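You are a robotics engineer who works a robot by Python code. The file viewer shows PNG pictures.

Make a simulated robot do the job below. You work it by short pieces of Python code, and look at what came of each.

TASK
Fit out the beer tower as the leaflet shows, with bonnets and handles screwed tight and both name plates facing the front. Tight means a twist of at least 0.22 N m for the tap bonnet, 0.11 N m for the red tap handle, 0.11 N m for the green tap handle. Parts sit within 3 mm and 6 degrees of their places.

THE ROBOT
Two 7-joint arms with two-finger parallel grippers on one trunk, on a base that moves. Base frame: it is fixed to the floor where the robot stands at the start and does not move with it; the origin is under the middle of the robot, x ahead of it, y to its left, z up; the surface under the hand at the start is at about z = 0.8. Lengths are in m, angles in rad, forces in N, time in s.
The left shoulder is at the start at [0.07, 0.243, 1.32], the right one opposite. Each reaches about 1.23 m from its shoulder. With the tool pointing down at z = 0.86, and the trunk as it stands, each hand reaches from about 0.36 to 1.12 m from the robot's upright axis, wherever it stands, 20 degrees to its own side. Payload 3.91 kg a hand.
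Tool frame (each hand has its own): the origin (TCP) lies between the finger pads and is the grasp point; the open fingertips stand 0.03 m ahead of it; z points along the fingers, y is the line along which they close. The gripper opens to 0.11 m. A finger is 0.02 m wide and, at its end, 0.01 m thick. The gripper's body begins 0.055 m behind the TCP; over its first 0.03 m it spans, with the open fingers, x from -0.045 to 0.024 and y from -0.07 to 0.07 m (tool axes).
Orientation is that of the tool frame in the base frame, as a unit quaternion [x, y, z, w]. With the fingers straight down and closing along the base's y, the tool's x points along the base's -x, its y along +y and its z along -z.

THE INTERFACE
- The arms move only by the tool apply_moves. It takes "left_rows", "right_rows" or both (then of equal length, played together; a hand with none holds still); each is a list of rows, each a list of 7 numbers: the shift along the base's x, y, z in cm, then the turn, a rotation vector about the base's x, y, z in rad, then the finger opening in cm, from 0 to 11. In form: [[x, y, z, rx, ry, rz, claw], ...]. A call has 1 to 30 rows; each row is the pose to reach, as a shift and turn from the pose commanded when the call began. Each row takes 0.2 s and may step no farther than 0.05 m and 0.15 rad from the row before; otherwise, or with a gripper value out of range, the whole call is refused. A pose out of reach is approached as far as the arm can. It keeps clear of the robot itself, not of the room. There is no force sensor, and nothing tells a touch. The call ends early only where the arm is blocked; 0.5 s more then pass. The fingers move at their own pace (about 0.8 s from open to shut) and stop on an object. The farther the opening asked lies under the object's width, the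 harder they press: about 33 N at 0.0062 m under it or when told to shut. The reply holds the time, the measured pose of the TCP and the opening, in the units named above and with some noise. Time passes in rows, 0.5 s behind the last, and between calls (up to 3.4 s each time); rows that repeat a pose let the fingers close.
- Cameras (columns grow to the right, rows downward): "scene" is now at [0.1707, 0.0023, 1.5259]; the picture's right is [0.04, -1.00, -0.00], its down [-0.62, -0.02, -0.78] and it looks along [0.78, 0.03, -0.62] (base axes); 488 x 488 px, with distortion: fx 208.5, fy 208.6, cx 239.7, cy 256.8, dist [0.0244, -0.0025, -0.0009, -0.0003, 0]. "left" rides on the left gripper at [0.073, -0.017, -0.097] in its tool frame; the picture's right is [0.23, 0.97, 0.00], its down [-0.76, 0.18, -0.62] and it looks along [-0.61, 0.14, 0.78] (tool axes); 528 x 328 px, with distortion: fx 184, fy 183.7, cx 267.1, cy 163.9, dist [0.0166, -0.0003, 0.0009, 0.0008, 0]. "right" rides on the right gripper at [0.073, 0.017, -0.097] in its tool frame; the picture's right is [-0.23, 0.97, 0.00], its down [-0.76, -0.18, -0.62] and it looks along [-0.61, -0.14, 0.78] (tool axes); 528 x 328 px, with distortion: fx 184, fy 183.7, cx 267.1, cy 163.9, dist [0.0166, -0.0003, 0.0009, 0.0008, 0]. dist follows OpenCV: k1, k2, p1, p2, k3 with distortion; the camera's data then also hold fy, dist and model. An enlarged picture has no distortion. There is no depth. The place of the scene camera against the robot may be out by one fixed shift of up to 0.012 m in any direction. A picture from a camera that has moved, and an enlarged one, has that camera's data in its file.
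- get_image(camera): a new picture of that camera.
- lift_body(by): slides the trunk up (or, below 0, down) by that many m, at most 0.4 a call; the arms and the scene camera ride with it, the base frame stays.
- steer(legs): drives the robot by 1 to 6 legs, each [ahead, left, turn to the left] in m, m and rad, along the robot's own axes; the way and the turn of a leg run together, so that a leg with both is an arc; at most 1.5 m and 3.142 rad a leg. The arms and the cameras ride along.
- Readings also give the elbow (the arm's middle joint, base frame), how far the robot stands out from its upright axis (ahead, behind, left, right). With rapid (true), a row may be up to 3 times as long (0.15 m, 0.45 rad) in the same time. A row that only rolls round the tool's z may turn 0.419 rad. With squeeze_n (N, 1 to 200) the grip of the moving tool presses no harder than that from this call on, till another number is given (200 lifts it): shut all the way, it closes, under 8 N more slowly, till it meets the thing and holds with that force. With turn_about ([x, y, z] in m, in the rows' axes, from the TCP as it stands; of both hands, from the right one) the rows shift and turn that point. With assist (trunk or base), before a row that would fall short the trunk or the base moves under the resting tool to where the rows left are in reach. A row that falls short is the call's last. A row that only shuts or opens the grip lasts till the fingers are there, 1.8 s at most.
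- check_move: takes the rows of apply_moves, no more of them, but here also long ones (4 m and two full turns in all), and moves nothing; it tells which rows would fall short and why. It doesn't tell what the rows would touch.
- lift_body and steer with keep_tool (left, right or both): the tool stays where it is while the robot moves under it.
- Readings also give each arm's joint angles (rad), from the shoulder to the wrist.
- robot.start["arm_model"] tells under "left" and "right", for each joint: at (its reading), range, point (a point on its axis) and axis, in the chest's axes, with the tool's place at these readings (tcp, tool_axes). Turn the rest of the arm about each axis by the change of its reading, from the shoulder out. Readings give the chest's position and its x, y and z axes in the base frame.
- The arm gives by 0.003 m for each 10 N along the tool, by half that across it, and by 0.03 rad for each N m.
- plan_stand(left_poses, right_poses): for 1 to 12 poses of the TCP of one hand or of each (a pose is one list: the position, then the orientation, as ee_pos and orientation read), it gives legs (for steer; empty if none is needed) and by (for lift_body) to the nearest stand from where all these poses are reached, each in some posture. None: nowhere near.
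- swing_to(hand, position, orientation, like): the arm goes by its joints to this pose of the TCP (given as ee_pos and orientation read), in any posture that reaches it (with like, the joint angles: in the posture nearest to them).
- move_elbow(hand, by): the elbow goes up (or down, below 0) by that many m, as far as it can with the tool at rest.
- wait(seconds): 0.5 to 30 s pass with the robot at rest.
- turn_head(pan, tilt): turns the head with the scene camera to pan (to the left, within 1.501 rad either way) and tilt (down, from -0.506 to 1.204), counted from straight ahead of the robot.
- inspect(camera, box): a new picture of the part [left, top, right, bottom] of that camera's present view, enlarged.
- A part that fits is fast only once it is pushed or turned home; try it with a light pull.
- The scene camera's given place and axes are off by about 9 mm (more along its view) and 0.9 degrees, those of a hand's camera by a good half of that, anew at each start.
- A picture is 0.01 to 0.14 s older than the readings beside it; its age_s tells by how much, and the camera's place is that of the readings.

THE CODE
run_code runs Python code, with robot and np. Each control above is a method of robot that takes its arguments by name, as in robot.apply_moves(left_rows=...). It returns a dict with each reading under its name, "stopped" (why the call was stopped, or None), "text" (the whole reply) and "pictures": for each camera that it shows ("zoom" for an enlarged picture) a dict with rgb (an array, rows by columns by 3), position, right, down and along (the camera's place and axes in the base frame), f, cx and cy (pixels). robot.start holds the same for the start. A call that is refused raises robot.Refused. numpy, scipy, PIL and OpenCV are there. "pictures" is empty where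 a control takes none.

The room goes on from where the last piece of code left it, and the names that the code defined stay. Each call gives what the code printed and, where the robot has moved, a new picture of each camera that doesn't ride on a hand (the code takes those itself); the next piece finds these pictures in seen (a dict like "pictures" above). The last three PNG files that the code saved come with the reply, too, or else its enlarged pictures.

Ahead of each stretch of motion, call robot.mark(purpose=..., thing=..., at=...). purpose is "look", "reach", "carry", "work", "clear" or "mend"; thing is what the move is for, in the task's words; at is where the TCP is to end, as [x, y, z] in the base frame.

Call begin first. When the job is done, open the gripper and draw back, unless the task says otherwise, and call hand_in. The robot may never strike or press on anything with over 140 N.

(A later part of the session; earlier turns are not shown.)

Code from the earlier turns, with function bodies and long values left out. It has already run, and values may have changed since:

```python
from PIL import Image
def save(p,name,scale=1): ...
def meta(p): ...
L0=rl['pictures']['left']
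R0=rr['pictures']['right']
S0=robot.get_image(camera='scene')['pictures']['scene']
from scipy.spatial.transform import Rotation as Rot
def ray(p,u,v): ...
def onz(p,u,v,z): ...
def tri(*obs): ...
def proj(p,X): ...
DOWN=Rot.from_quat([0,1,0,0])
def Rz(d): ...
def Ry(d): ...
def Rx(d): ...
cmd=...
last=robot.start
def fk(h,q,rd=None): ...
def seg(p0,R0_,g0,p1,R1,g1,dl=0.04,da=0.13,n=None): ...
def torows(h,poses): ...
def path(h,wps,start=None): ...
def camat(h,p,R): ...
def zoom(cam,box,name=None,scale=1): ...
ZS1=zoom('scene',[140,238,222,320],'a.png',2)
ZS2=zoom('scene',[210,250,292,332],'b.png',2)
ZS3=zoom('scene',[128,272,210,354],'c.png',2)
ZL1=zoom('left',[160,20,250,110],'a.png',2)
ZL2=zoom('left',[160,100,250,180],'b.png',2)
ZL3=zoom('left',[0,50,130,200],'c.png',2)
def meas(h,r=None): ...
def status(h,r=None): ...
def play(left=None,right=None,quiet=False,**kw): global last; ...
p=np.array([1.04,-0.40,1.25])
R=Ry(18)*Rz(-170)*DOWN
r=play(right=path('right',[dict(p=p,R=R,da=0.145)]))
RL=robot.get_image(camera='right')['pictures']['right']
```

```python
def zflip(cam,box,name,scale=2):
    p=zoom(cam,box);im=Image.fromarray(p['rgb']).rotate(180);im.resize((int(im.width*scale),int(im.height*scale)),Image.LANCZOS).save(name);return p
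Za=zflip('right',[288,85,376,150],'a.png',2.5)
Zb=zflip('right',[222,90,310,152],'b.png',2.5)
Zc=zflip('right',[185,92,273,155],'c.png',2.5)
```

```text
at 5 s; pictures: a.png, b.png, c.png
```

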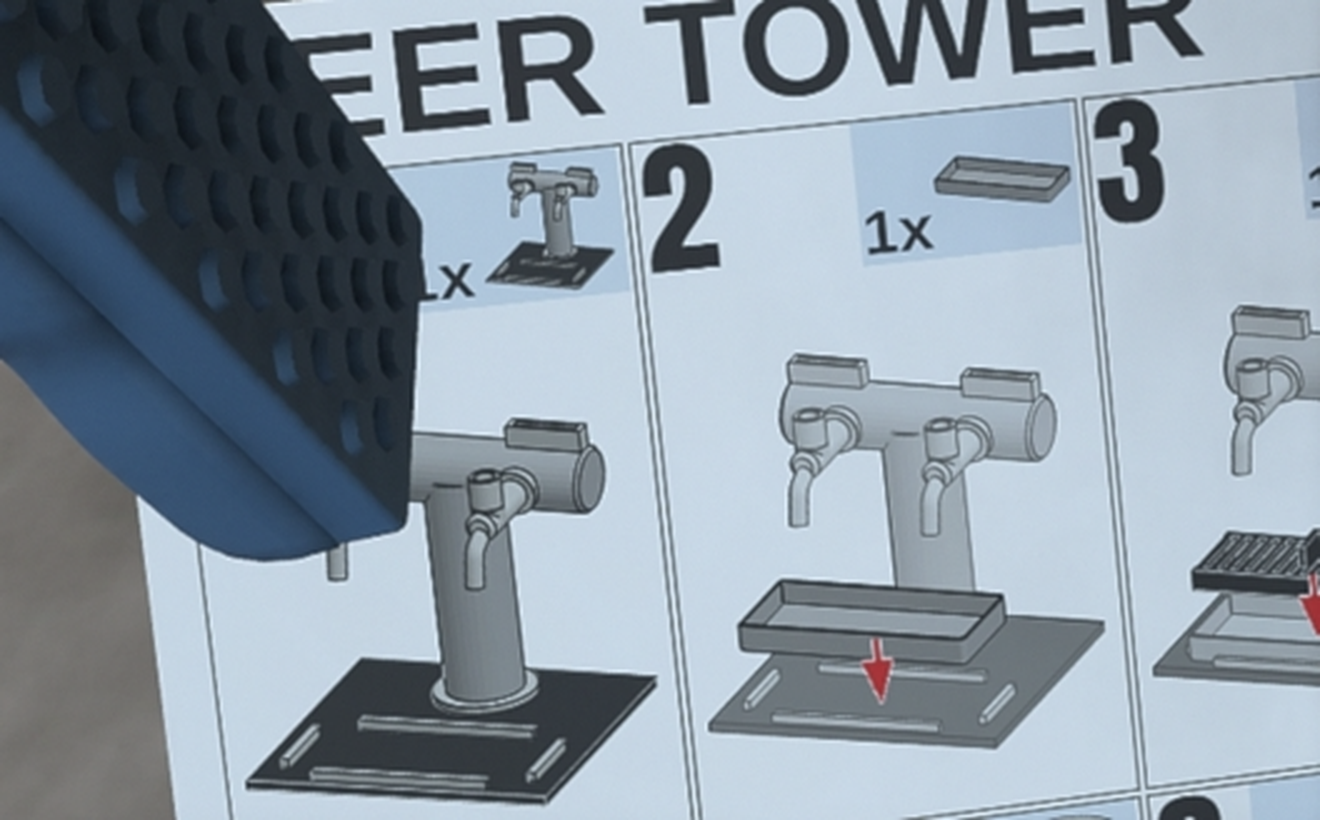

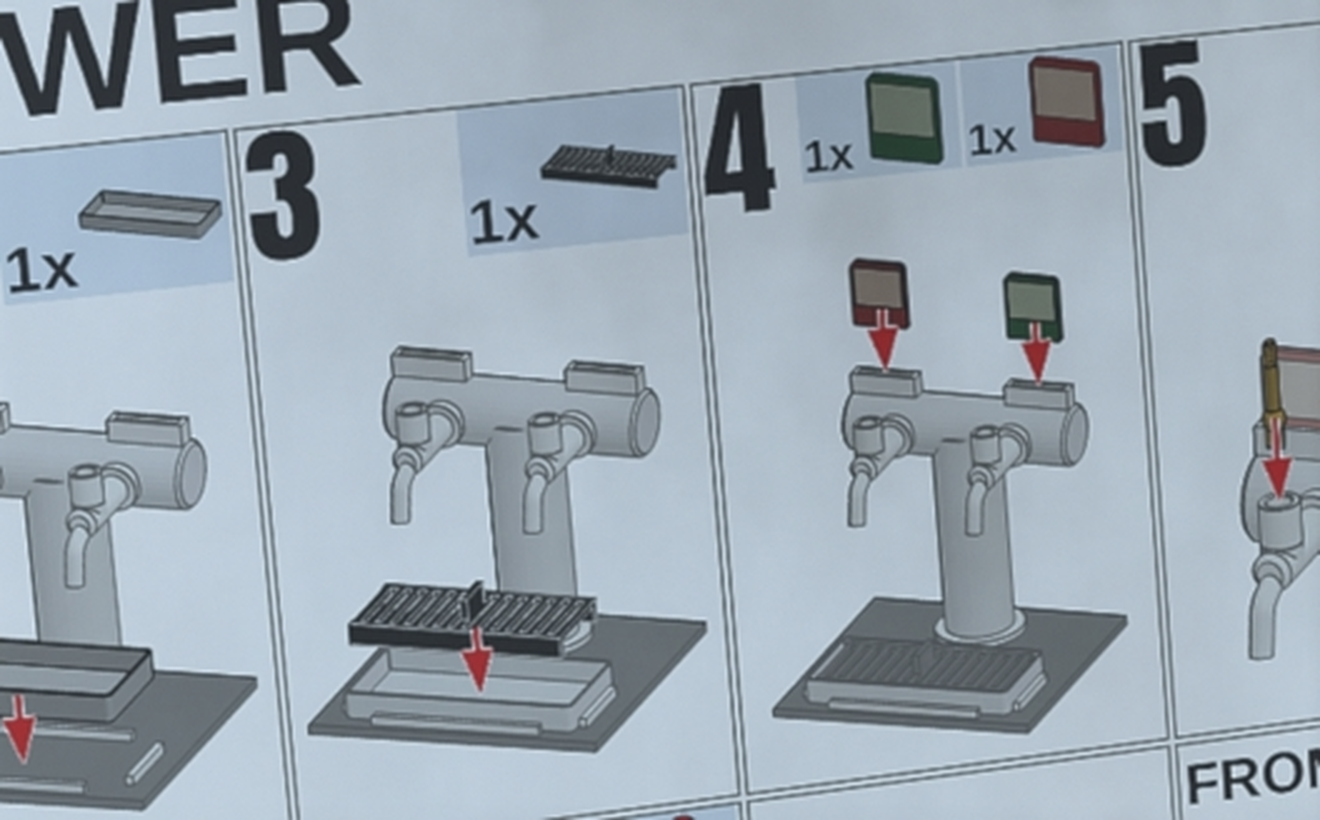

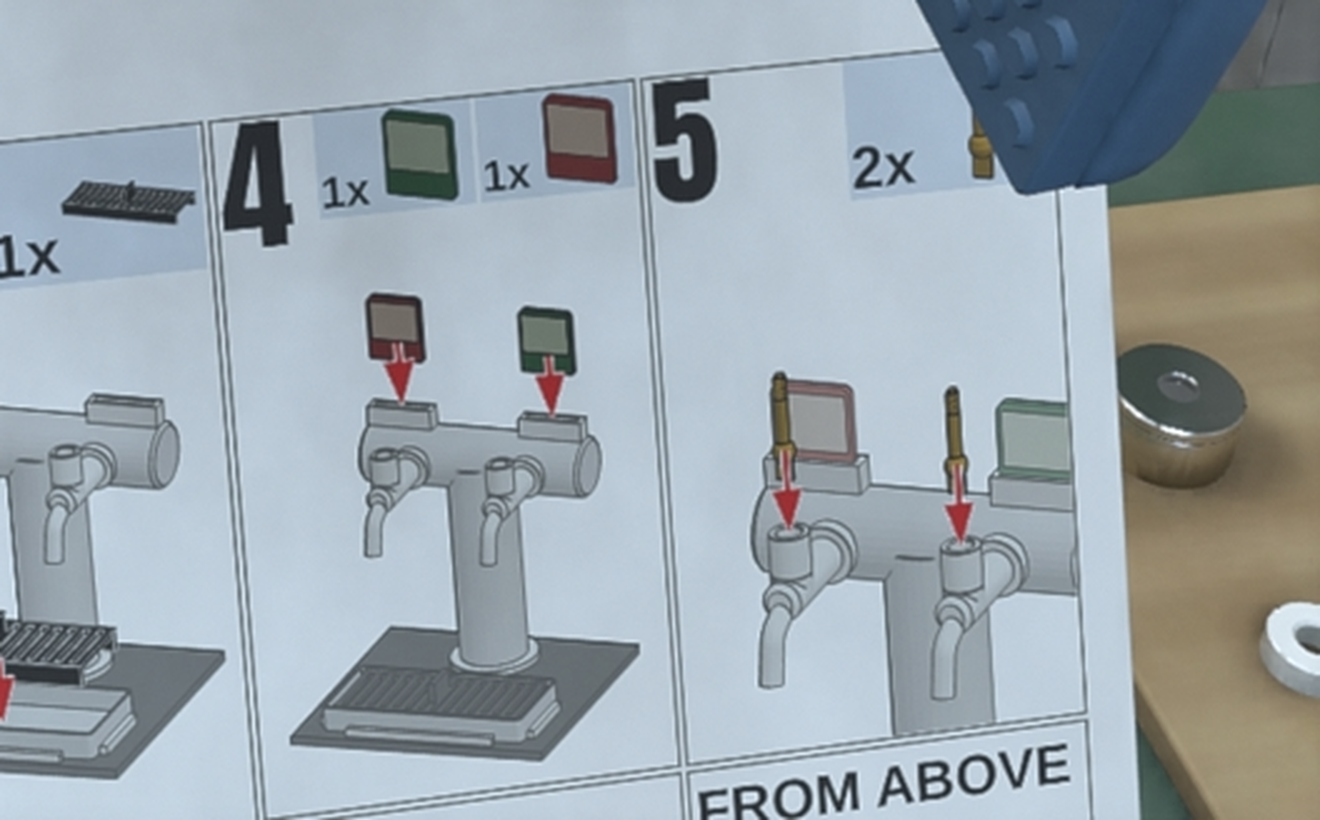

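```python
Zd=zflip('right',[285,20,373,88],'a.png',2.5)
Ze=zflip('right',[222,35,310,92],'b.png',2.5)
Zf=zflip('right',[185,42,273,98],'c.png',2.5)
```

```text
at 5 s; pictures: a.png, b.png, c.png
```

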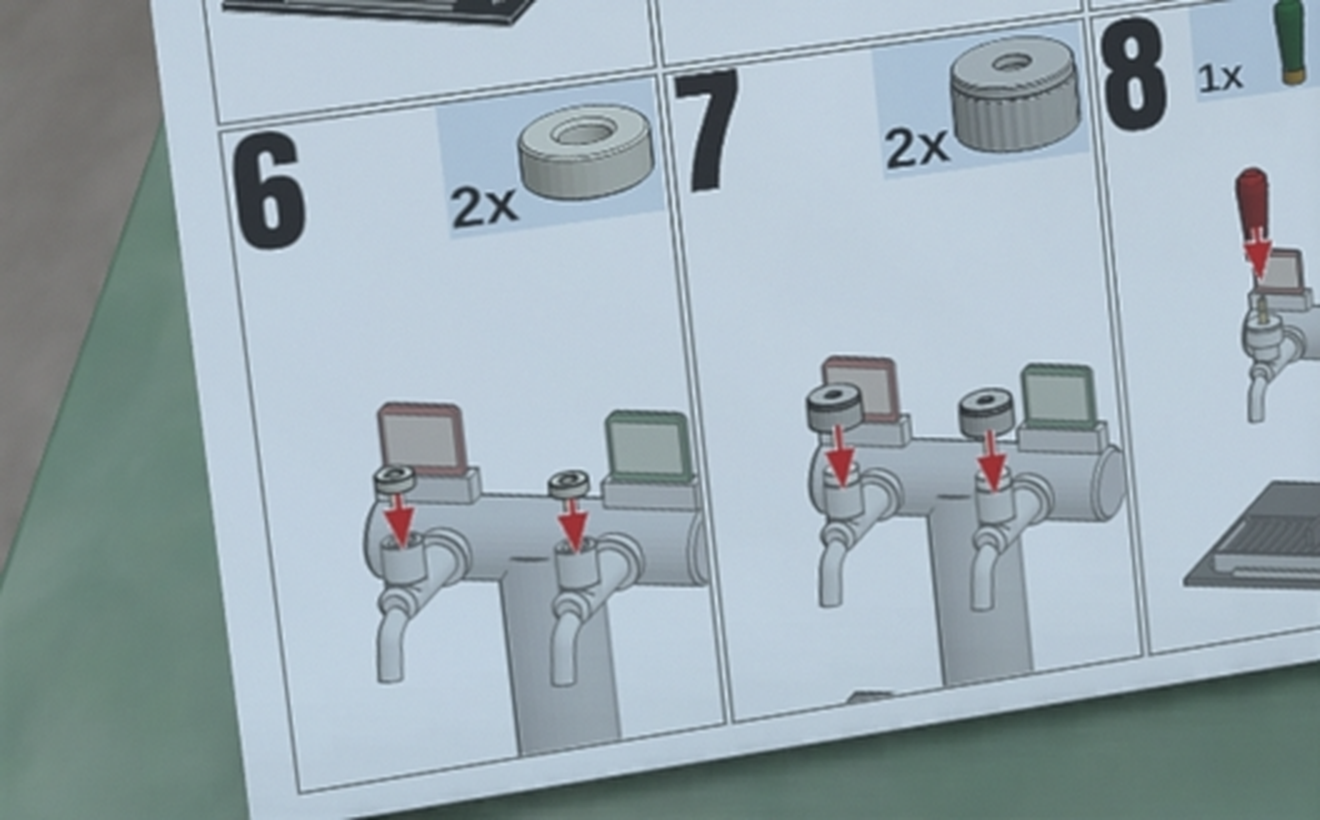

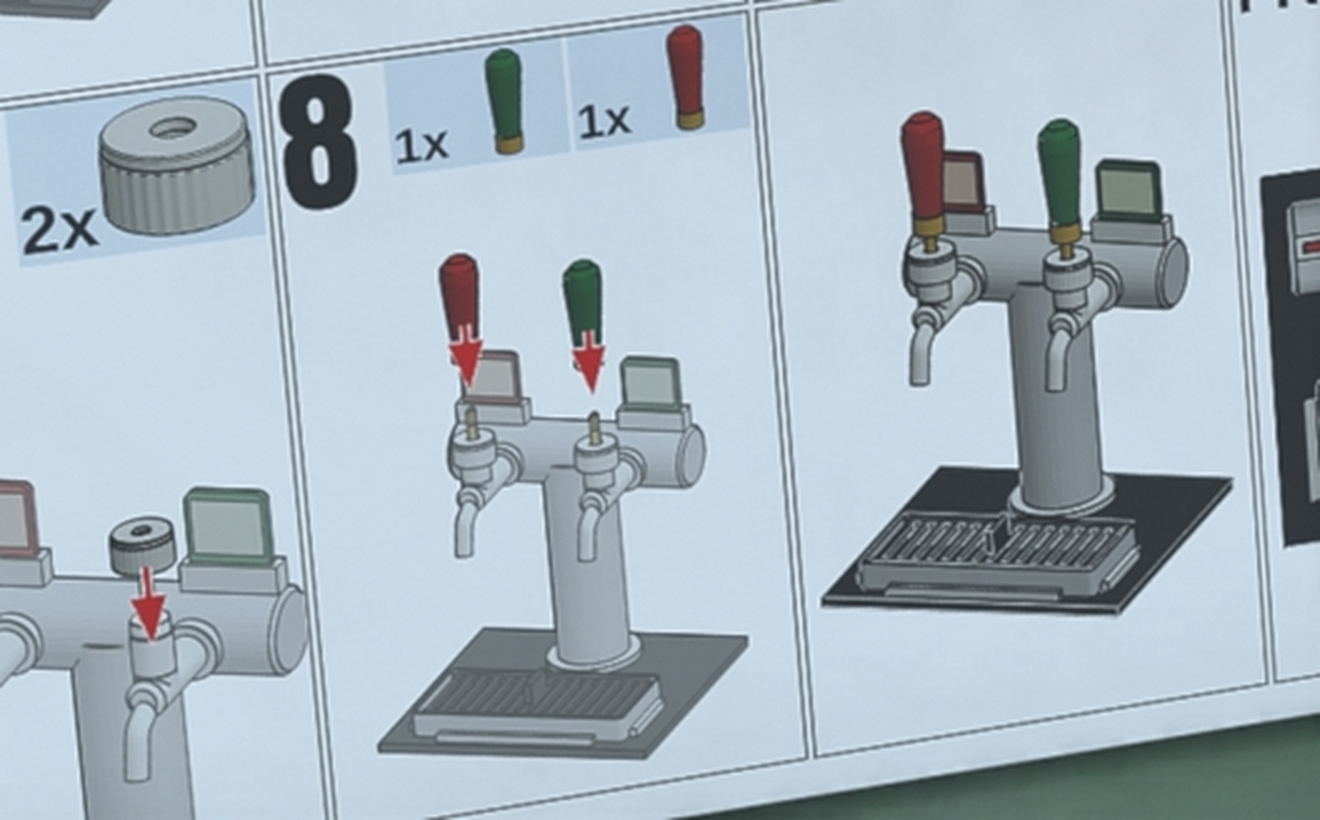

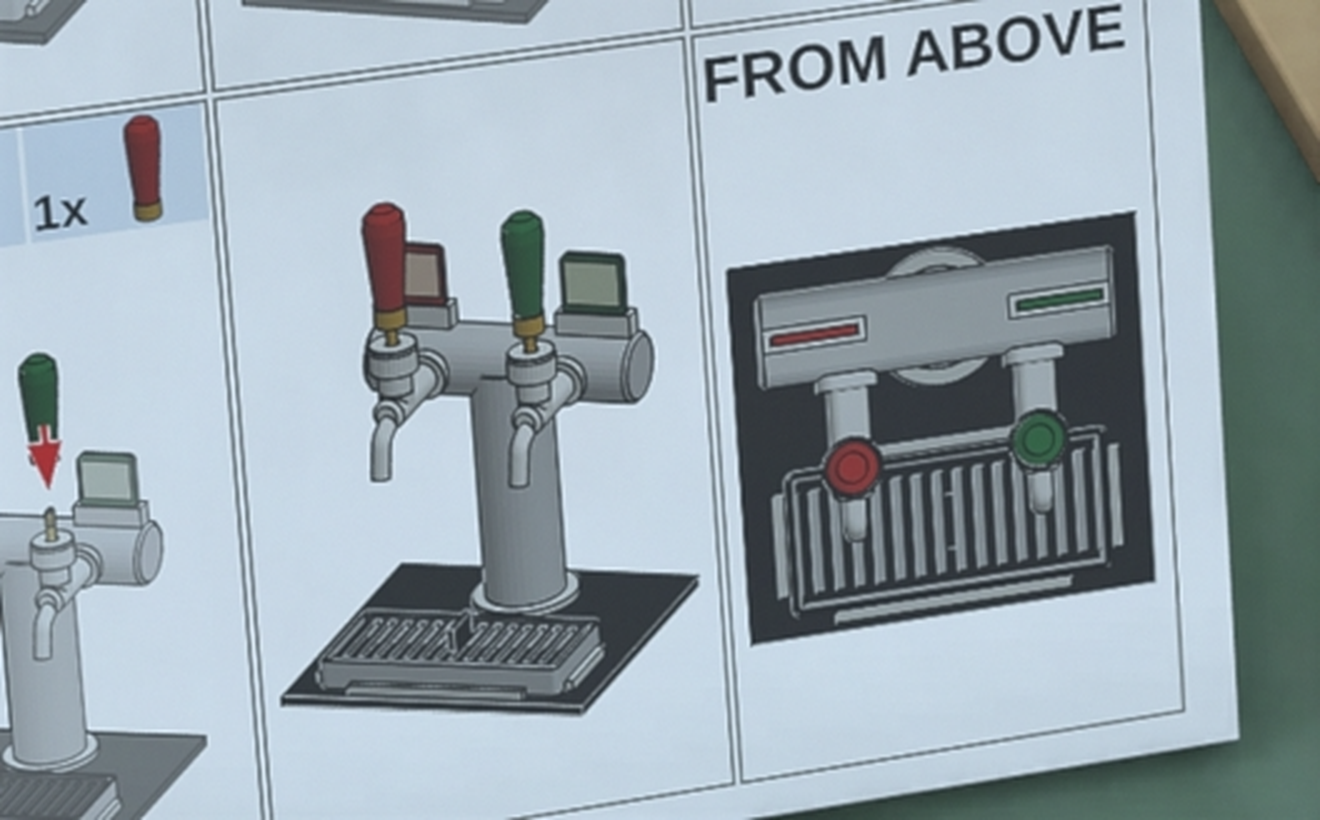

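```python
ZR4=zoom('right',[0,10,155,100],'a.png',2.5)
ZR5=zoom('right',[0,90,125,200],'b.png',2.5)
ZR6=zoom('right',[115,70,203,130],'c.png',2.5)
```

```text
at 5 s; pictures: a.png, b.png, c.png
```

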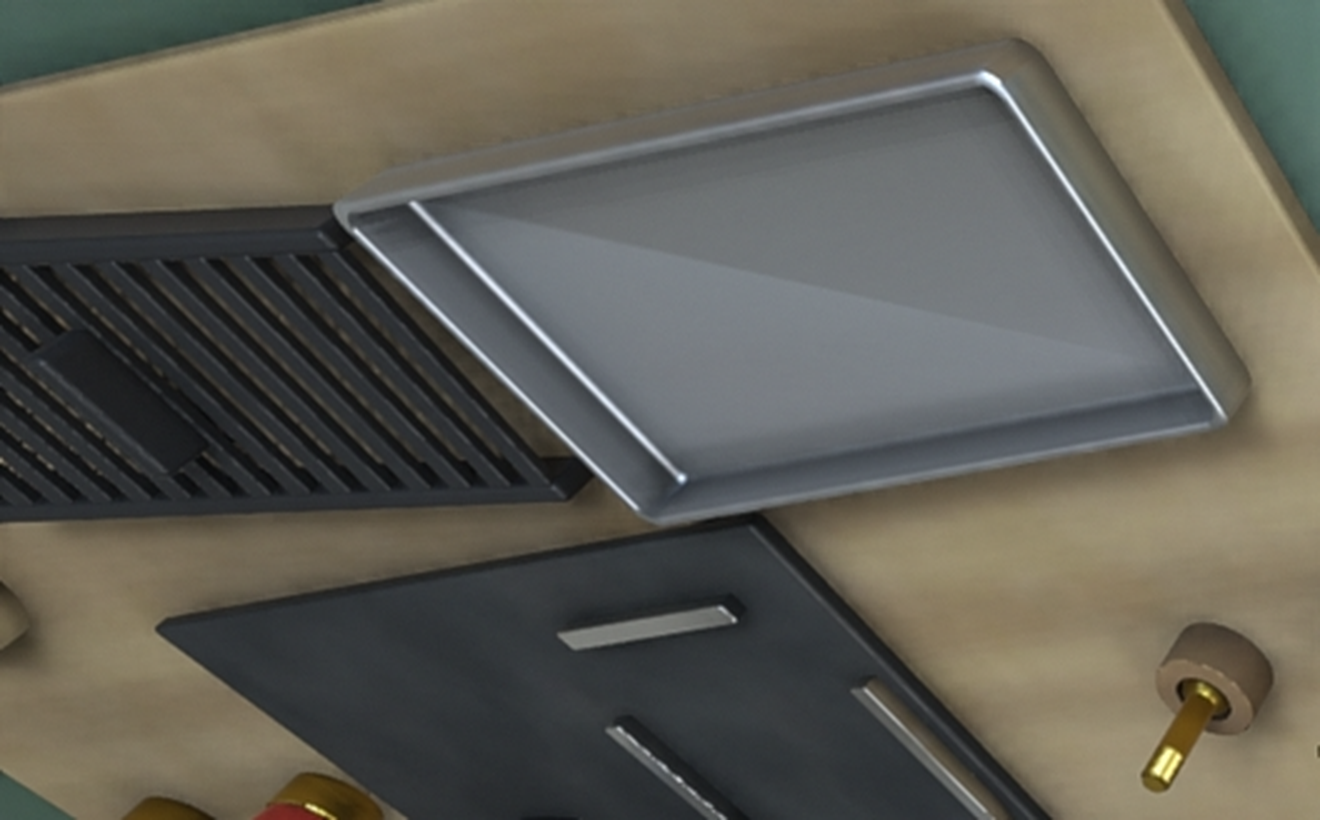

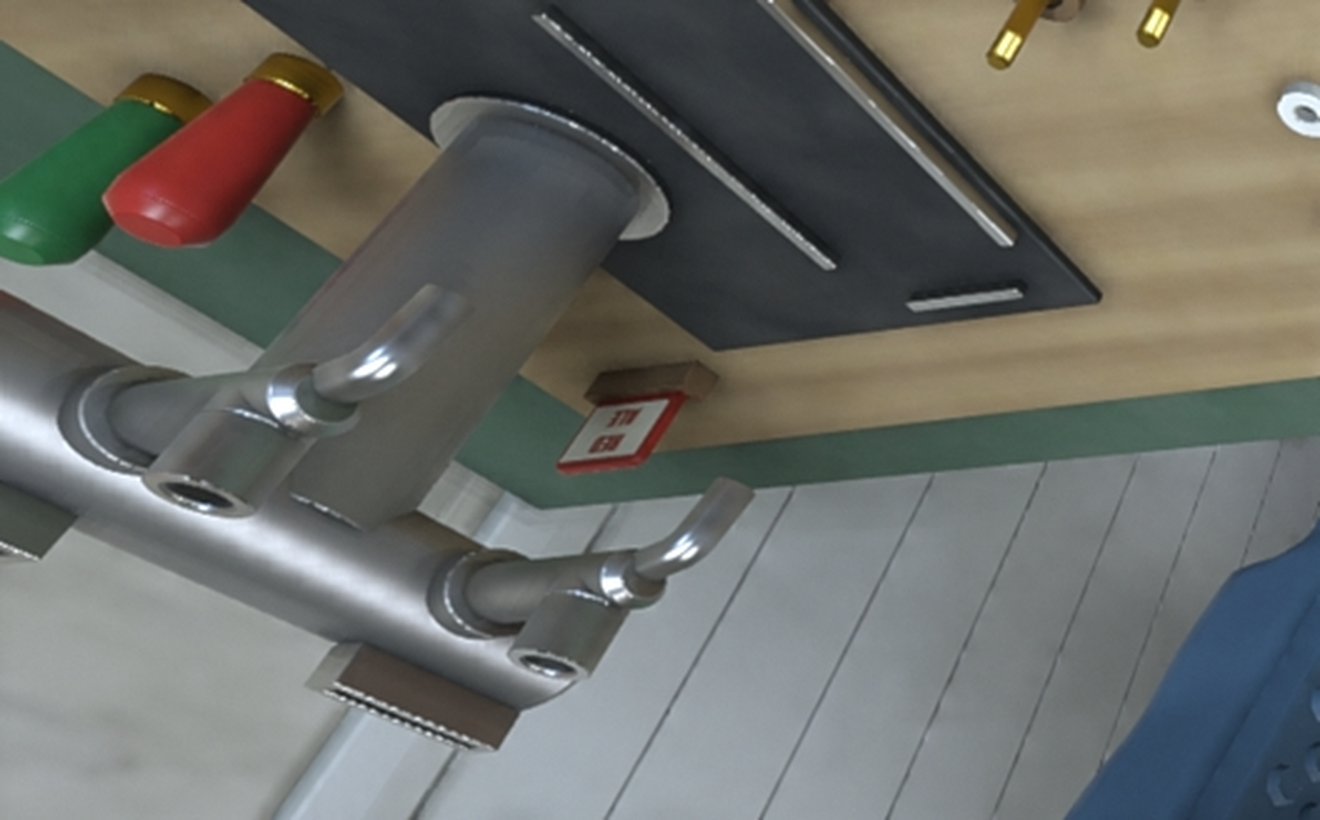

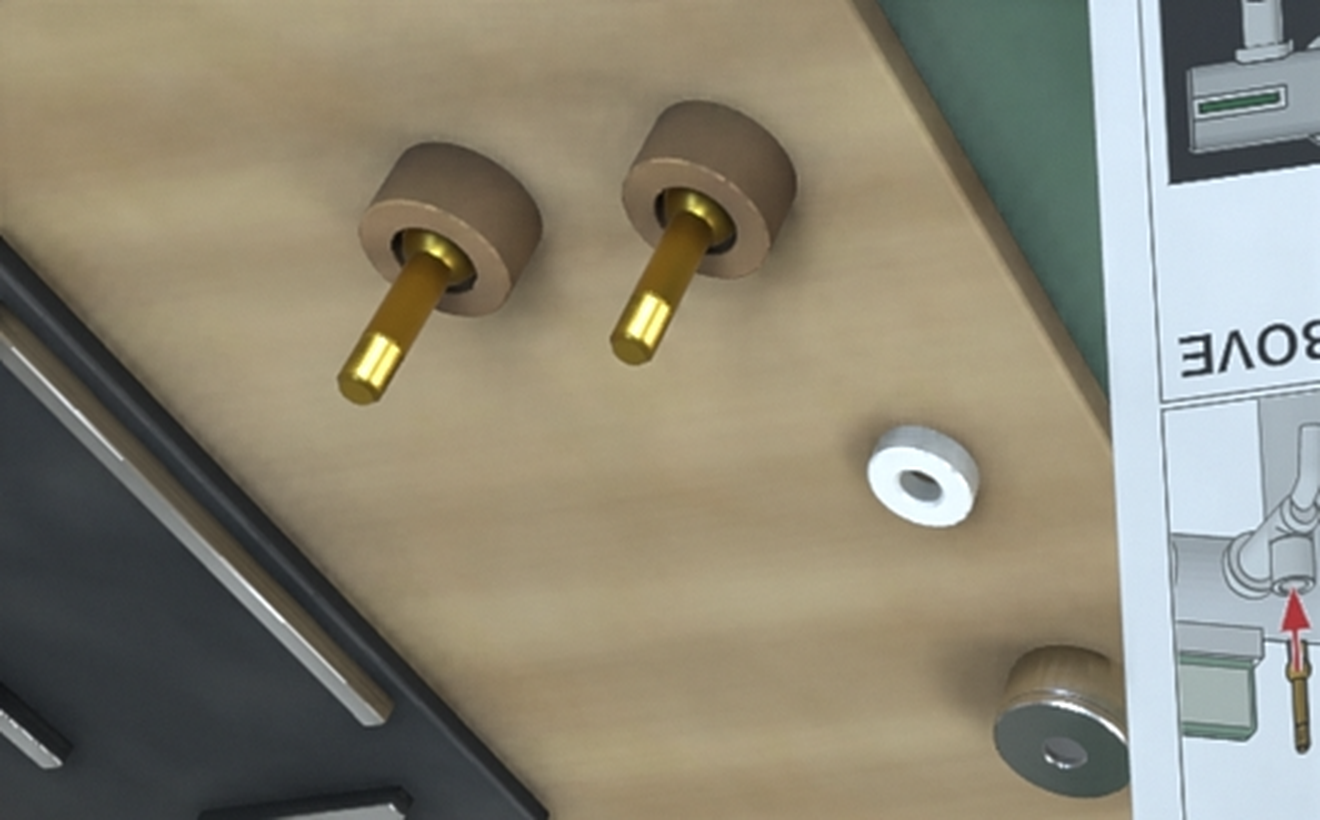

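```python
from scipy.optimize import least_squares
VIEWS={}  # name -> (cam, poseid, picture)
OBS=[]    # (view, point, u, v, sigma)
def addview(n,cam,pid,p): VIEWS[n]=(cam,pid,p)
def ob(v,s,sig=1.0,**pts):
    global OBS
    OBS=[o for o in OBS if not(o[0]==v and o[1] in pts)]
    for k,(x,y) in pts.items(): OBS.append((v,k,(x+.5)/s-.5,(y+.5)/s-.5,sig))
for n in('ZS1','ZS2','ZS3'): addview(n,'scene','s0',globals()[n])
for n in('ZR1','ZR2','ZR3'): addview(n,'right','r0',globals()[n])
for n in('ZR4','ZR5','ZR6'): addview(n,'right','r1',globals()[n])
for n in('ZL1','ZL2','ZL3'): addview(n,'left','l0',globals()[n])
ob('ZS1',2,tapF=(735,123),tapN=(706,355),sF_fl=(476,31),sF_fr=(516,30),sF_nr=(488,139),sF_nl=(447,139),sN_fl=(394,317),sN_fr=(446,316),sN_nr=(410,463),sN_nl=(356,464),w2=(253,450),hg=(157,498),rbF=(786,583),rbN=(765,889))
ob('ZS2',2,lev1=(508,356),lev2=(672,349),w1=(697,625),b1=(739,782),rfF=(205,429),rfN=(212,731),bpFR=(221,351),bpNR=(242,873),rFr=(159,375),rNr=(163,808),bdFR=(691,151))
ob('ZS3',2,w2=(395,46),hg=(296,94),rbF=(931,180),rbN=(908,487),bpNL=(527,654),bdNL=(25,939))
ob('ZR1',2,b1=(362,127),w1=(435,353),lev2=(502,599),lev1=(654,546),rfN=(882,38),rfF=(924,460),rFr=(976,517),bpFR=(913,576))
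ob('ZR2',2,lev2=(38,274),lev1=(182,224),rfF=(439,143),rbF=(677,62),rFr=(487,196),rFl=(633,149),bpFR=(428,253),bpFL=(970,77),bdFR=(62,581))
ob('ZR3',2,tapF=(530,519),rbF=(142,394),rFl=(100,478),sF_nr=(932,365),sF_nl=(1001,345),sF_fl=(895,592),sF_fr=(836,607),bpFL=(421,409))
ob('ZL3',2,tapF=(225,541),sN_nr=(146,128),sN_nl=(197,131),sN_fl=(322,343),sN_fr=(277,340),rbN=(498,49),w2=(967,464),b2=(893,437),hg=(911,386))
ob('ZL2',2,w2=(682,460),b2=(544,411),hg=(579,317))
ob('ZL1',2,bpNL=(274,158))
ob('ZR4',2.5,lev1=(1157,777),rFr=(733,612),rFl=(566,642),rbF=(614,733),rfF=(860,689),bpFL=(158,629),bpFR=(752,522))
ob('ZR5',2.5,tapF=(198,494),tapN=(549,664),rbF=(540,17),rbN=(829,266),lev1=(1000,58),lev2=(1150,36),w1=(1305,113),rfN=(1007,242),rNl=(910,306),rNr=(1021,293),bpNR=(1097,302),bpNL=(716,351))
ob('ZR6',2.5,lev1=(359,387),lev2=(632,347),w1=(921,485),b1=(1064,752),rfN=(374,722))
CAMS=['scene','left','right']
MOUNT={c:np.zeros(6) for c in CAMS};POSE={};PTS={}
def corr(p,cam,pid=None,mount=None,pose=None):
    m=MOUNT[cam] if mount is None else mount
    A=np.stack([p['right'],p['down'],p['along']],1).astype(float)
    U,_,Vt=np.linalg.svd(A);A=U@Vt
    pos=np.array(p['position'])+A@m[:3];A=A@Rot.from_rotvec(m[3:]).as_matrix()
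    e=pose if pose is not None else POSE.get(pid)
    if e is not None:
        pos=pos+e[:3];A=Rot.from_rotvec(e[3:]).as_matrix()@A
    q=dict(p);q.update(position=pos,right=A[:,0],down=A[:,1],along=A[:,2]);return q
def V(n): c,pid,p=VIEWS[n];return corr(p,c,pid)
EXTRA=[]  # functions(P,mount)->residual list
SIGP={'scene':(0.0007,0.001),'left':(0.0005,0.0012),'right':(0.0005,0.0012)}
def BA(verbose=True):
    from collections import Counter
    names=sorted({o[1] for o in OBS if len({VIEWS[q[0]][1] for q in OBS if q[1]==o[1]})>1})
    obs=[o for o in OBS if o[1] in names]
    pids=sorted({VIEWS[o[0]][1] for o in obs});pc={VIEWS[o[0]][1]:VIEWS[o[0]][0] for o in obs}
    for n in names:
        if n not in PTS: PTS[n]=tri(*[(V(o[0]),o[2],o[3]) for o in obs if o[1]==n])[0]
    x0=np.concatenate([MOUNT[c] for c in CAMS]+[POSE.get(p,np.zeros(6)) for p in pids]+[PTS[n] for n in names])
    byv={}
    for o in obs: byv.setdefault(o[0],[]).append(o)
    def unpack(x):
        M={c:x[6*i:6*i+6] for i,c in enumerate(CAMS)};k=18
        E={p:x[k+6*i:k+6*i+6] for i,p in enumerate(pids)};k+=6*len(pids)
        return M,E,{n:x[k+3*i:k+3*i+3] for i,n in enumerate(names)}
    def f(x):
        M,E,P=unpack(x);r=[]
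        for v,os_ in byv.items():
            c,pid,p=VIEWS[v];q=corr(p,c,mount=M[c],pose=E[pid])
            r.append(((proj(q,[P[o[1]] for o in os_])-np.array([o[2:4] for o in os_]))/np.array([o[4] for o in os_])[:,None]).ravel())
        for c in CAMS:
            s=1 if c=='scene' else 0.6
            r.append(M[c]/np.array([.006*s,.006*s,.008*s,.01*s,.01*s,.01*s]))
        for p in pids: r.append(E[p]/np.repeat(SIGP[pc[p]],3))
        for g in EXTRA: r.append(np.atleast_1d(g(P,M)))
        return np.concatenate(r)
    s=least_squares(f,x0,x_scale=0.001,loss='soft_l1',f_scale=2.0)
    M,E,P=unpack(s.x);MOUNT.update(M);POSE.update(E);PTS.update(P)
    C=np.linalg.inv(s.jac.T@s.jac);sd=unpack(np.sqrt(np.diag(C)))
    r=f(s.x);ol=[o for v in byv.values() for o in v];rr=r[:2*len(ol)].reshape(-1,2)
    print('rms',np.sqrt((rr**2).mean()),'bad',[(o[0],o[1],e.round(1).tolist()) for o,e in zip(ol,rr) if np.linalg.norm(e)>2.5])
    for c in CAMS: print(c,(M[c][:3]*1000).round(1),np.degrees(M[c][3:]).round(2),'sd',(sd[0][c][:3]*1000).round(1),np.degrees(sd[0][c][3:]).round(2))
    if verbose:
        for p in pids: print(p,(E[p][:3]*1000).round(1),np.degrees(E[p][3:]).round(2))
        for n in names:
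            if verbose is True or n in verbose: print(n,P[n],(sd[2][n]*1000).round(1))
def same_z(*ns,s=0.0004):
    return lambda P,M:np.array([(P[a][2]-np.mean([P[b][2] for b in ns]))/s for a in ns])
EXTRA=[same_z('rbF','rbN','rfF','rfN','rFr','rFl','rNr'),same_z('tapF','tapN'),same_z('w1','w2'),same_z('lev1','lev2'),same_z('bpFR','bpFL','bpNR','bpNL',s=0.0007),same_z('sF_fl','sF_fr','sF_nl','sF_nr','sN_fl','sN_fr','sN_nl','sN_nr')]
BA()
```

```text
rms 0.4039521327962467 bad []
scene [ 0.9 -2.6  6.8] [-0.24 -0.23 -0.04] sd [3.2 3.1 4.1] [0.15 0.2  0.17]
left [4.2 0.1 4.6] [-0.31  0.17  0.  ] sd [3.7 2.6 3.1] [0.19 0.26 0.21]
right [-3.8  4.5  3.6] [ 0.67 -0.14 -0.09] sd [1.4 2.5 2.6] [0.11 0.16 0.15]
l0 [ 0.   0.1 -0. ] [ 0.01 -0.01  0.  ]
r0 [ 0.  -0.1  0. ] [-0.02  0.02  0.  ]
r1 [-0.1  0.   0. ] [-0.01 -0.01  0.  ]
s0 [ 0.1 -0.  -0. ] [0. 0. 0.]
b1 [ 0.6757 -0.1032  0.8322] [1.4 1.1 4. ]
bdFR [ 1.026  -0.1117  0.8076] [4.1 1.5 6.2]
bpFL [0.8576 0.3031 0.8195] [2. 3. 4.]
bpFR [0.8814 0.0851 0.8193] [1.4 1.9 4. ]
bpNL [0.62   0.2769 0.8197] [2.3 2.9 4. ]
bpNR [0.6437 0.059  0.8196] [1.8 1.9 4. ]
hg [0.7811 0.3875 0.9058] [2.4 3.3 3.7]
lev1 [ 0.8247 -0.0273  0.876 ] [1.1 1.3 3.8]
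lev2 [ 0.831  -0.0873  0.8761] [1.  1.1 3.8]
rFl [0.8523 0.1663 0.8285] [1.6 2.3 4. ]
rFr [0.8583 0.107  0.8283] [1.5 2.  4. ]
rNr [0.6608 0.0856 0.8285] [1.8 2.  4. ]
rbF [0.8206 0.1799 0.8286] [1.6 2.4 4. ]
rbN [0.6825 0.1648 0.8283] [1.9 2.4 4. ]
rfF [0.831  0.0866 0.8284] [1.4 1.9 4. ]
rfN [0.6922 0.0721 0.8284] [1.6 1.9 4. ]
sF_fl [0.8446 0.2625 1.0629] [2.  2.7 3.2]
sF_fr [0.8456 0.2495 1.063 ] [1.9 2.6 3.2]
sF_nl [0.7854 0.256  1.063 ] [1.9 2.7 3.2]
sF_nr [0.7865 0.2432 1.0628] [1.9 2.6 3.2]
sN_fl [0.7008 0.2475 1.0632] [2.  2.6 3.2]
sN_fr [0.7031 0.2339 1.0627] [1.9 2.6 3.2]
sN_nl [0.6414 0.2404 1.0632] [2.  2.6 3.2]
sN_nr [0.6438 0.2273 1.0626] [2.  2.6 3.2]
tapF [0.8074 0.1713 1.0547] [1.6 2.3 3.3]
tapN [0.6977 0.1593 1.0547] [1.9 2.2 3.3]
w1 [ 0.7509 -0.0955  0.8192] [1.1 1.1 4. ]
w2 [0.8938 0.4115 0.8193] [2.7 3.7 4. ]
at 5 s; pictures: none, as the robot has not moved
```

```python
FR1=zoom('right',[160,125,248,180],'a.png',2)
FR2=zoom('right',[325,95,413,150],'b.png',2)
print(meta(FR1),meta(FR2))
```

```text
{'position': array([ 1.1398, -0.4005,  1.3167]), 'right': array([-0.0419, -0.999 ,  0.0147]), 'down': array([-0.5453,  0.0352,  0.8375]), 'along': array([-0.8371,  0.0271, -0.5463]), 'f': 1097.0, 'cx': 638.7, 'cy': 232.2, 'age_s': 0.019} {'position': array([ 1.1398, -0.4005,  1.3167]), 'right': array([-0.0419, -0.999 ,  0.0147]), 'down': array([-0.5453,  0.0352,  0.8375]), 'along': array([-0.8371,  0.0271, -0.5463]), 'f': 1100.3, 'cx': -339.4, 'cy': 411.4, 'age_s': 0.019}
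at 5 s; pictures: a.png, b.png
```

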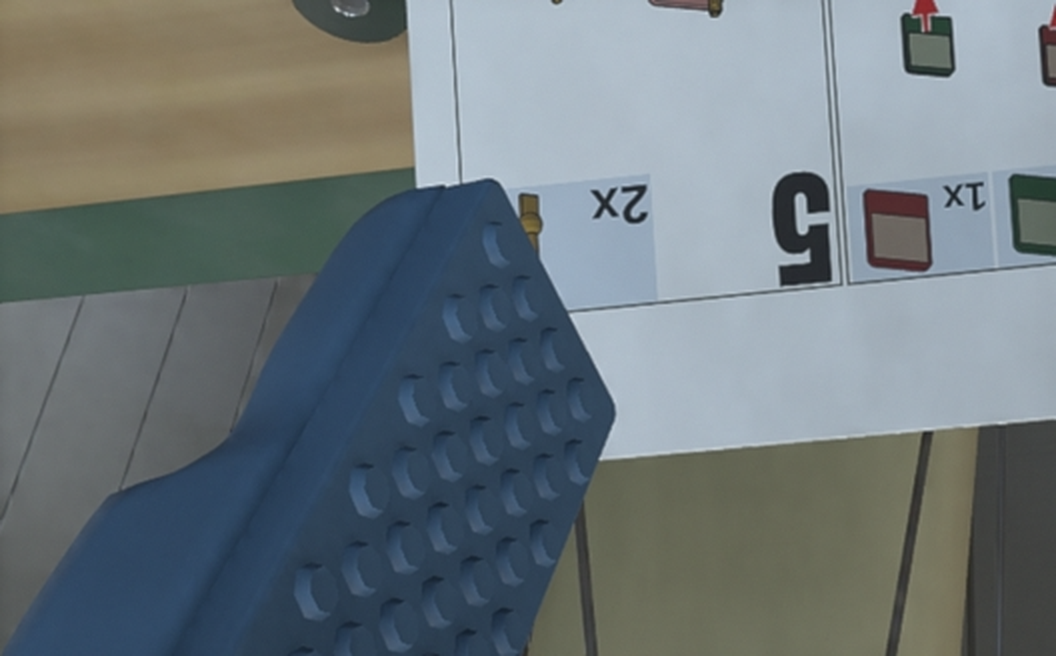

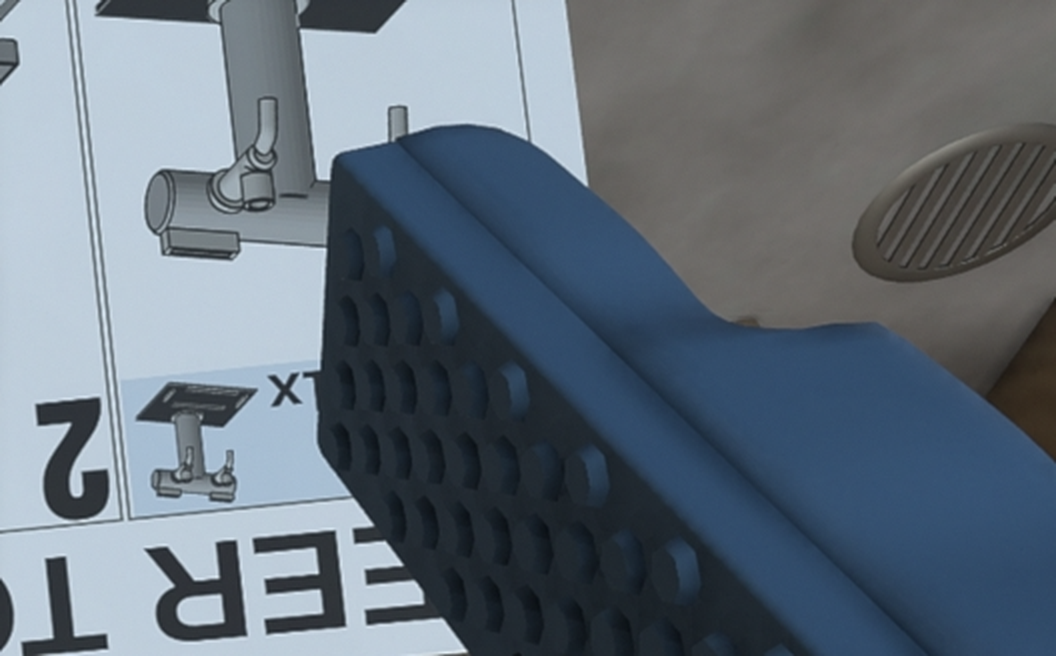

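```python
FL1=zoom('left',[125,95,213,150],'a.png',2)
FL2=zoom('left',[305,125,393,180],'b.png',2)
```

```text
at 5 s; pictures: a.png, b.png
```

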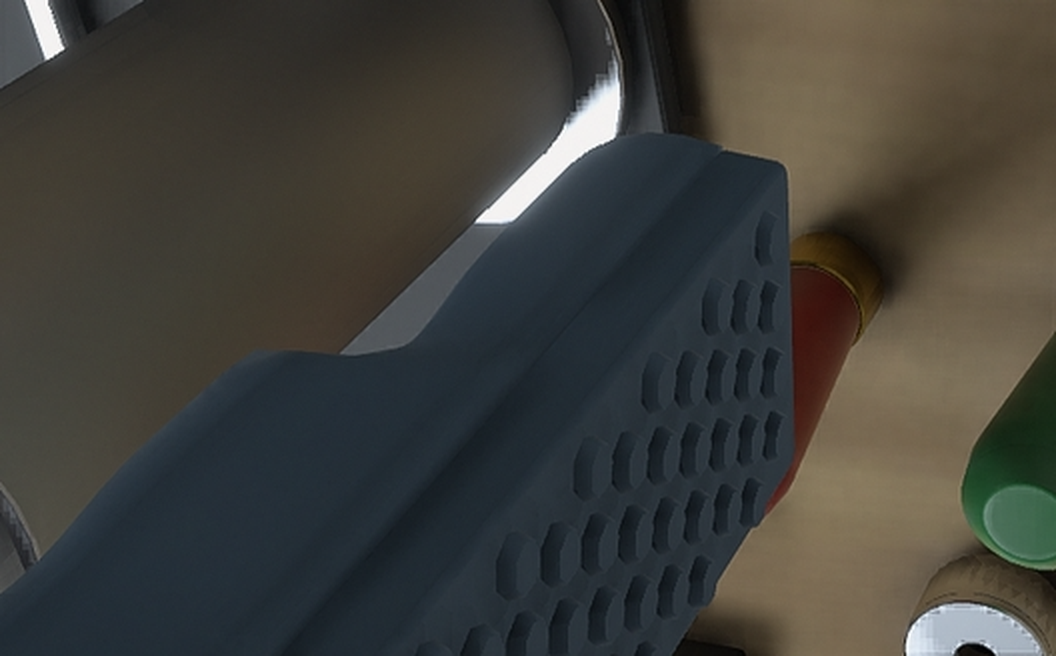

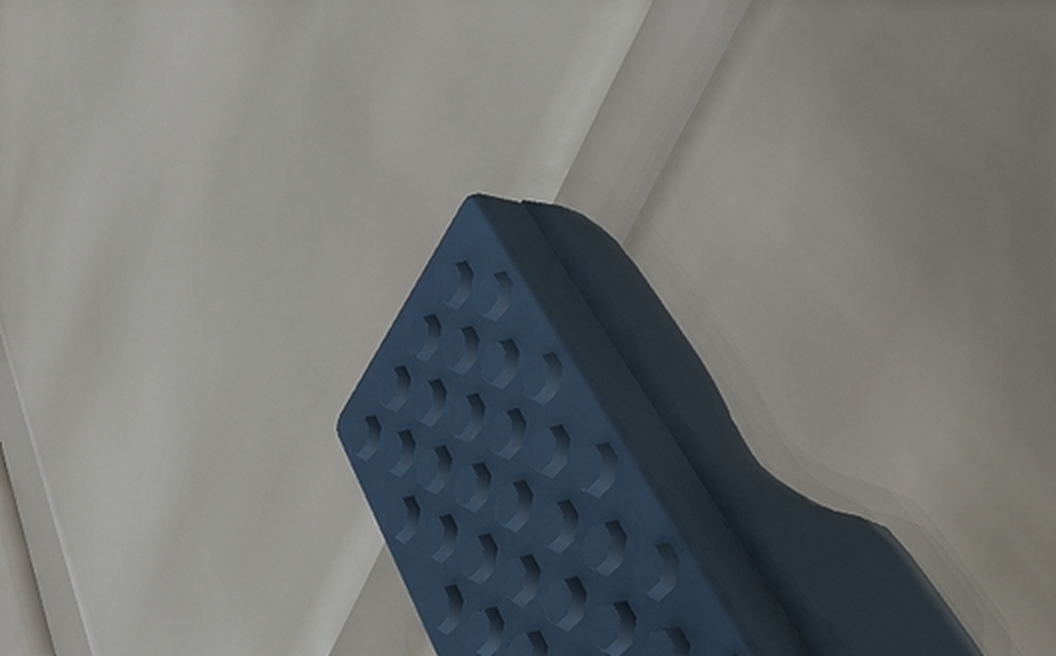

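```python
r=robot.get_image(camera='right');print(r.keys())
def relmount(p,pos,R):
    A=np.stack([p['right'],p['down'],p['along']],1)
    return R.inv().apply(p['position']-pos),R.inv().as_matrix()@A
for p,(pos,R) in [(R0,meas('right',robot.start)),(RL,meas('right')),(L0,meas('left',robot.start)),(FL1,meas('left'))]:
    o,A=relmount(p,pos,R);print(o,np.degrees(np.arctan2(A[0,0],A[1,0])),np.degrees(np.arccos(A[2,2])),A[2,0])
```

```text
dict_keys(['stopped', 'text', 'taken', 'pictures'])
[ 0.0738  0.0172 -0.0964] -13.096899373966277 38.42915968715708 -0.003847994252005748
[ 0.074   0.0157 -0.0973] -13.129370253125073 38.63245296585419 -0.001559842422023705
[ 0.0712 -0.0196 -0.0959] 13.144308217954272 38.68584618715595 -0.001945195654804345
[ 0.0712 -0.0195 -0.0959] 13.14427095001034 38.62265991804438 -0.0011975904048191909
at 5 s; pictures: none, as the robot has not moved
```

```python
def nominal(h):
    s=1 if h=='right' else -1
    o=np.array([0.073,0.017*s,-0.097]);ya=np.radians(13.12)*s;t=np.radians(38.57)
    rad=np.array([np.cos(ya),np.sin(ya),0]);right=np.array([-np.sin(ya),np.cos(ya),0])
    along=-rad*np.sin(t)+np.array([0,0,1])*np.cos(t);down=np.cross(along,right)
    return o,np.stack([right,down,along],1)
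NOM={h:nominal(h) for h in('left','right')}
print(NOM)
def intool(p,h,mount=None):
    o,A=NOM[h];q=dict(p);q.update(position=o,right=A[:,0],down=A[:,1],along=A[:,2]);return corr(q,h,mount=mount)
FING={'right':[(FR1,-1,(494,177),(618,412),0.1099),(FR2,1,(334,155),(317,447),0.1099)],'left':[(FL1,-1,(786,162),(795,460),0.1104),(FL2,1,(473,191),(335,427),0.1104)]}
def fres(h,m,w=0.02,zt=0.03,dg=0):
    r=[]
    for p,s,a,b,g in FING[h]:
        q=intool(p,h,m);r.append((proj(q,[[w/2,s*(g+dg)/2,zt],[-w/2,s*(g+dg)/2,zt]])-((np.array([a,b])+.5)/2-.5)).ravel())
    return np.concatenate(r)
for h in FING:
    print(h,fres(h,MOUNT[h]))
    s=least_squares(lambda x:np.concatenate([fres(h,x[:6],x[6])/1.0,(x[3:6]-MOUNT[h][3:])/0.003]),np.r_[MOUNT[h],0.02],x_scale=0.001)
    print((s.x[:3]*1000).round(2),np.degrees(s.x[3:6]).round(2),s.x[6],s.fun.round(2))
```

```text
{'left': (array([ 0.073, -0.017, -0.097]), array([[ 0.227 , -0.7614, -0.6072],
       [ 0.9739,  0.1775,  0.1415],
       [ 0.    , -0.6235,  0.7818]])), 'right': (array([ 0.073,  0.017, -0.097]), array([[-0.227 , -0.7614, -0.6072],
       [ 0.9739, -0.1775, -0.1415],
       [ 0.    , -0.6235,  0.7818]]))}
right [  0.4505 -18.2323   0.2399 -15.5296 -32.8213 -14.8139 -28.9868 -11.0996]
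[-5.48  1.7   8.45] [ 0.63 -0.1  -0.1 ] 0.019062499720716757 [ 0.56  0.23 -0.59 -0.2  -0.51 -0.43  0.54  0.43 -0.18  0.2  -0.09]
left [-31.0682  -4.9302 -29.2181  -5.0623 -63.279  -11.0253 -57.5008 -10.4133]
[-1.76 -1.78 10.3 ] [-0.34  0.15  0.03] 0.019272470655695467 [ 0.37 -0.22 -0.39  0.18 -0.37  0.05  0.39  0.01 -0.15 -0.14  0.17]
at 5 s; pictures: none, as the robot has not moved
```

```python
H1=zoom('scene',[0,150,115,275],'a.png',2)
H2=zoom('scene',[315,95,405,195],'b.png',2)
im=Image.fromarray(S0['rgb']).crop((235,95,335,235)).resize((700,980),Image.LANCZOS);im.save('c.png')
```

```text
at 5 s; pictures: a.png, b.png, c.png
```

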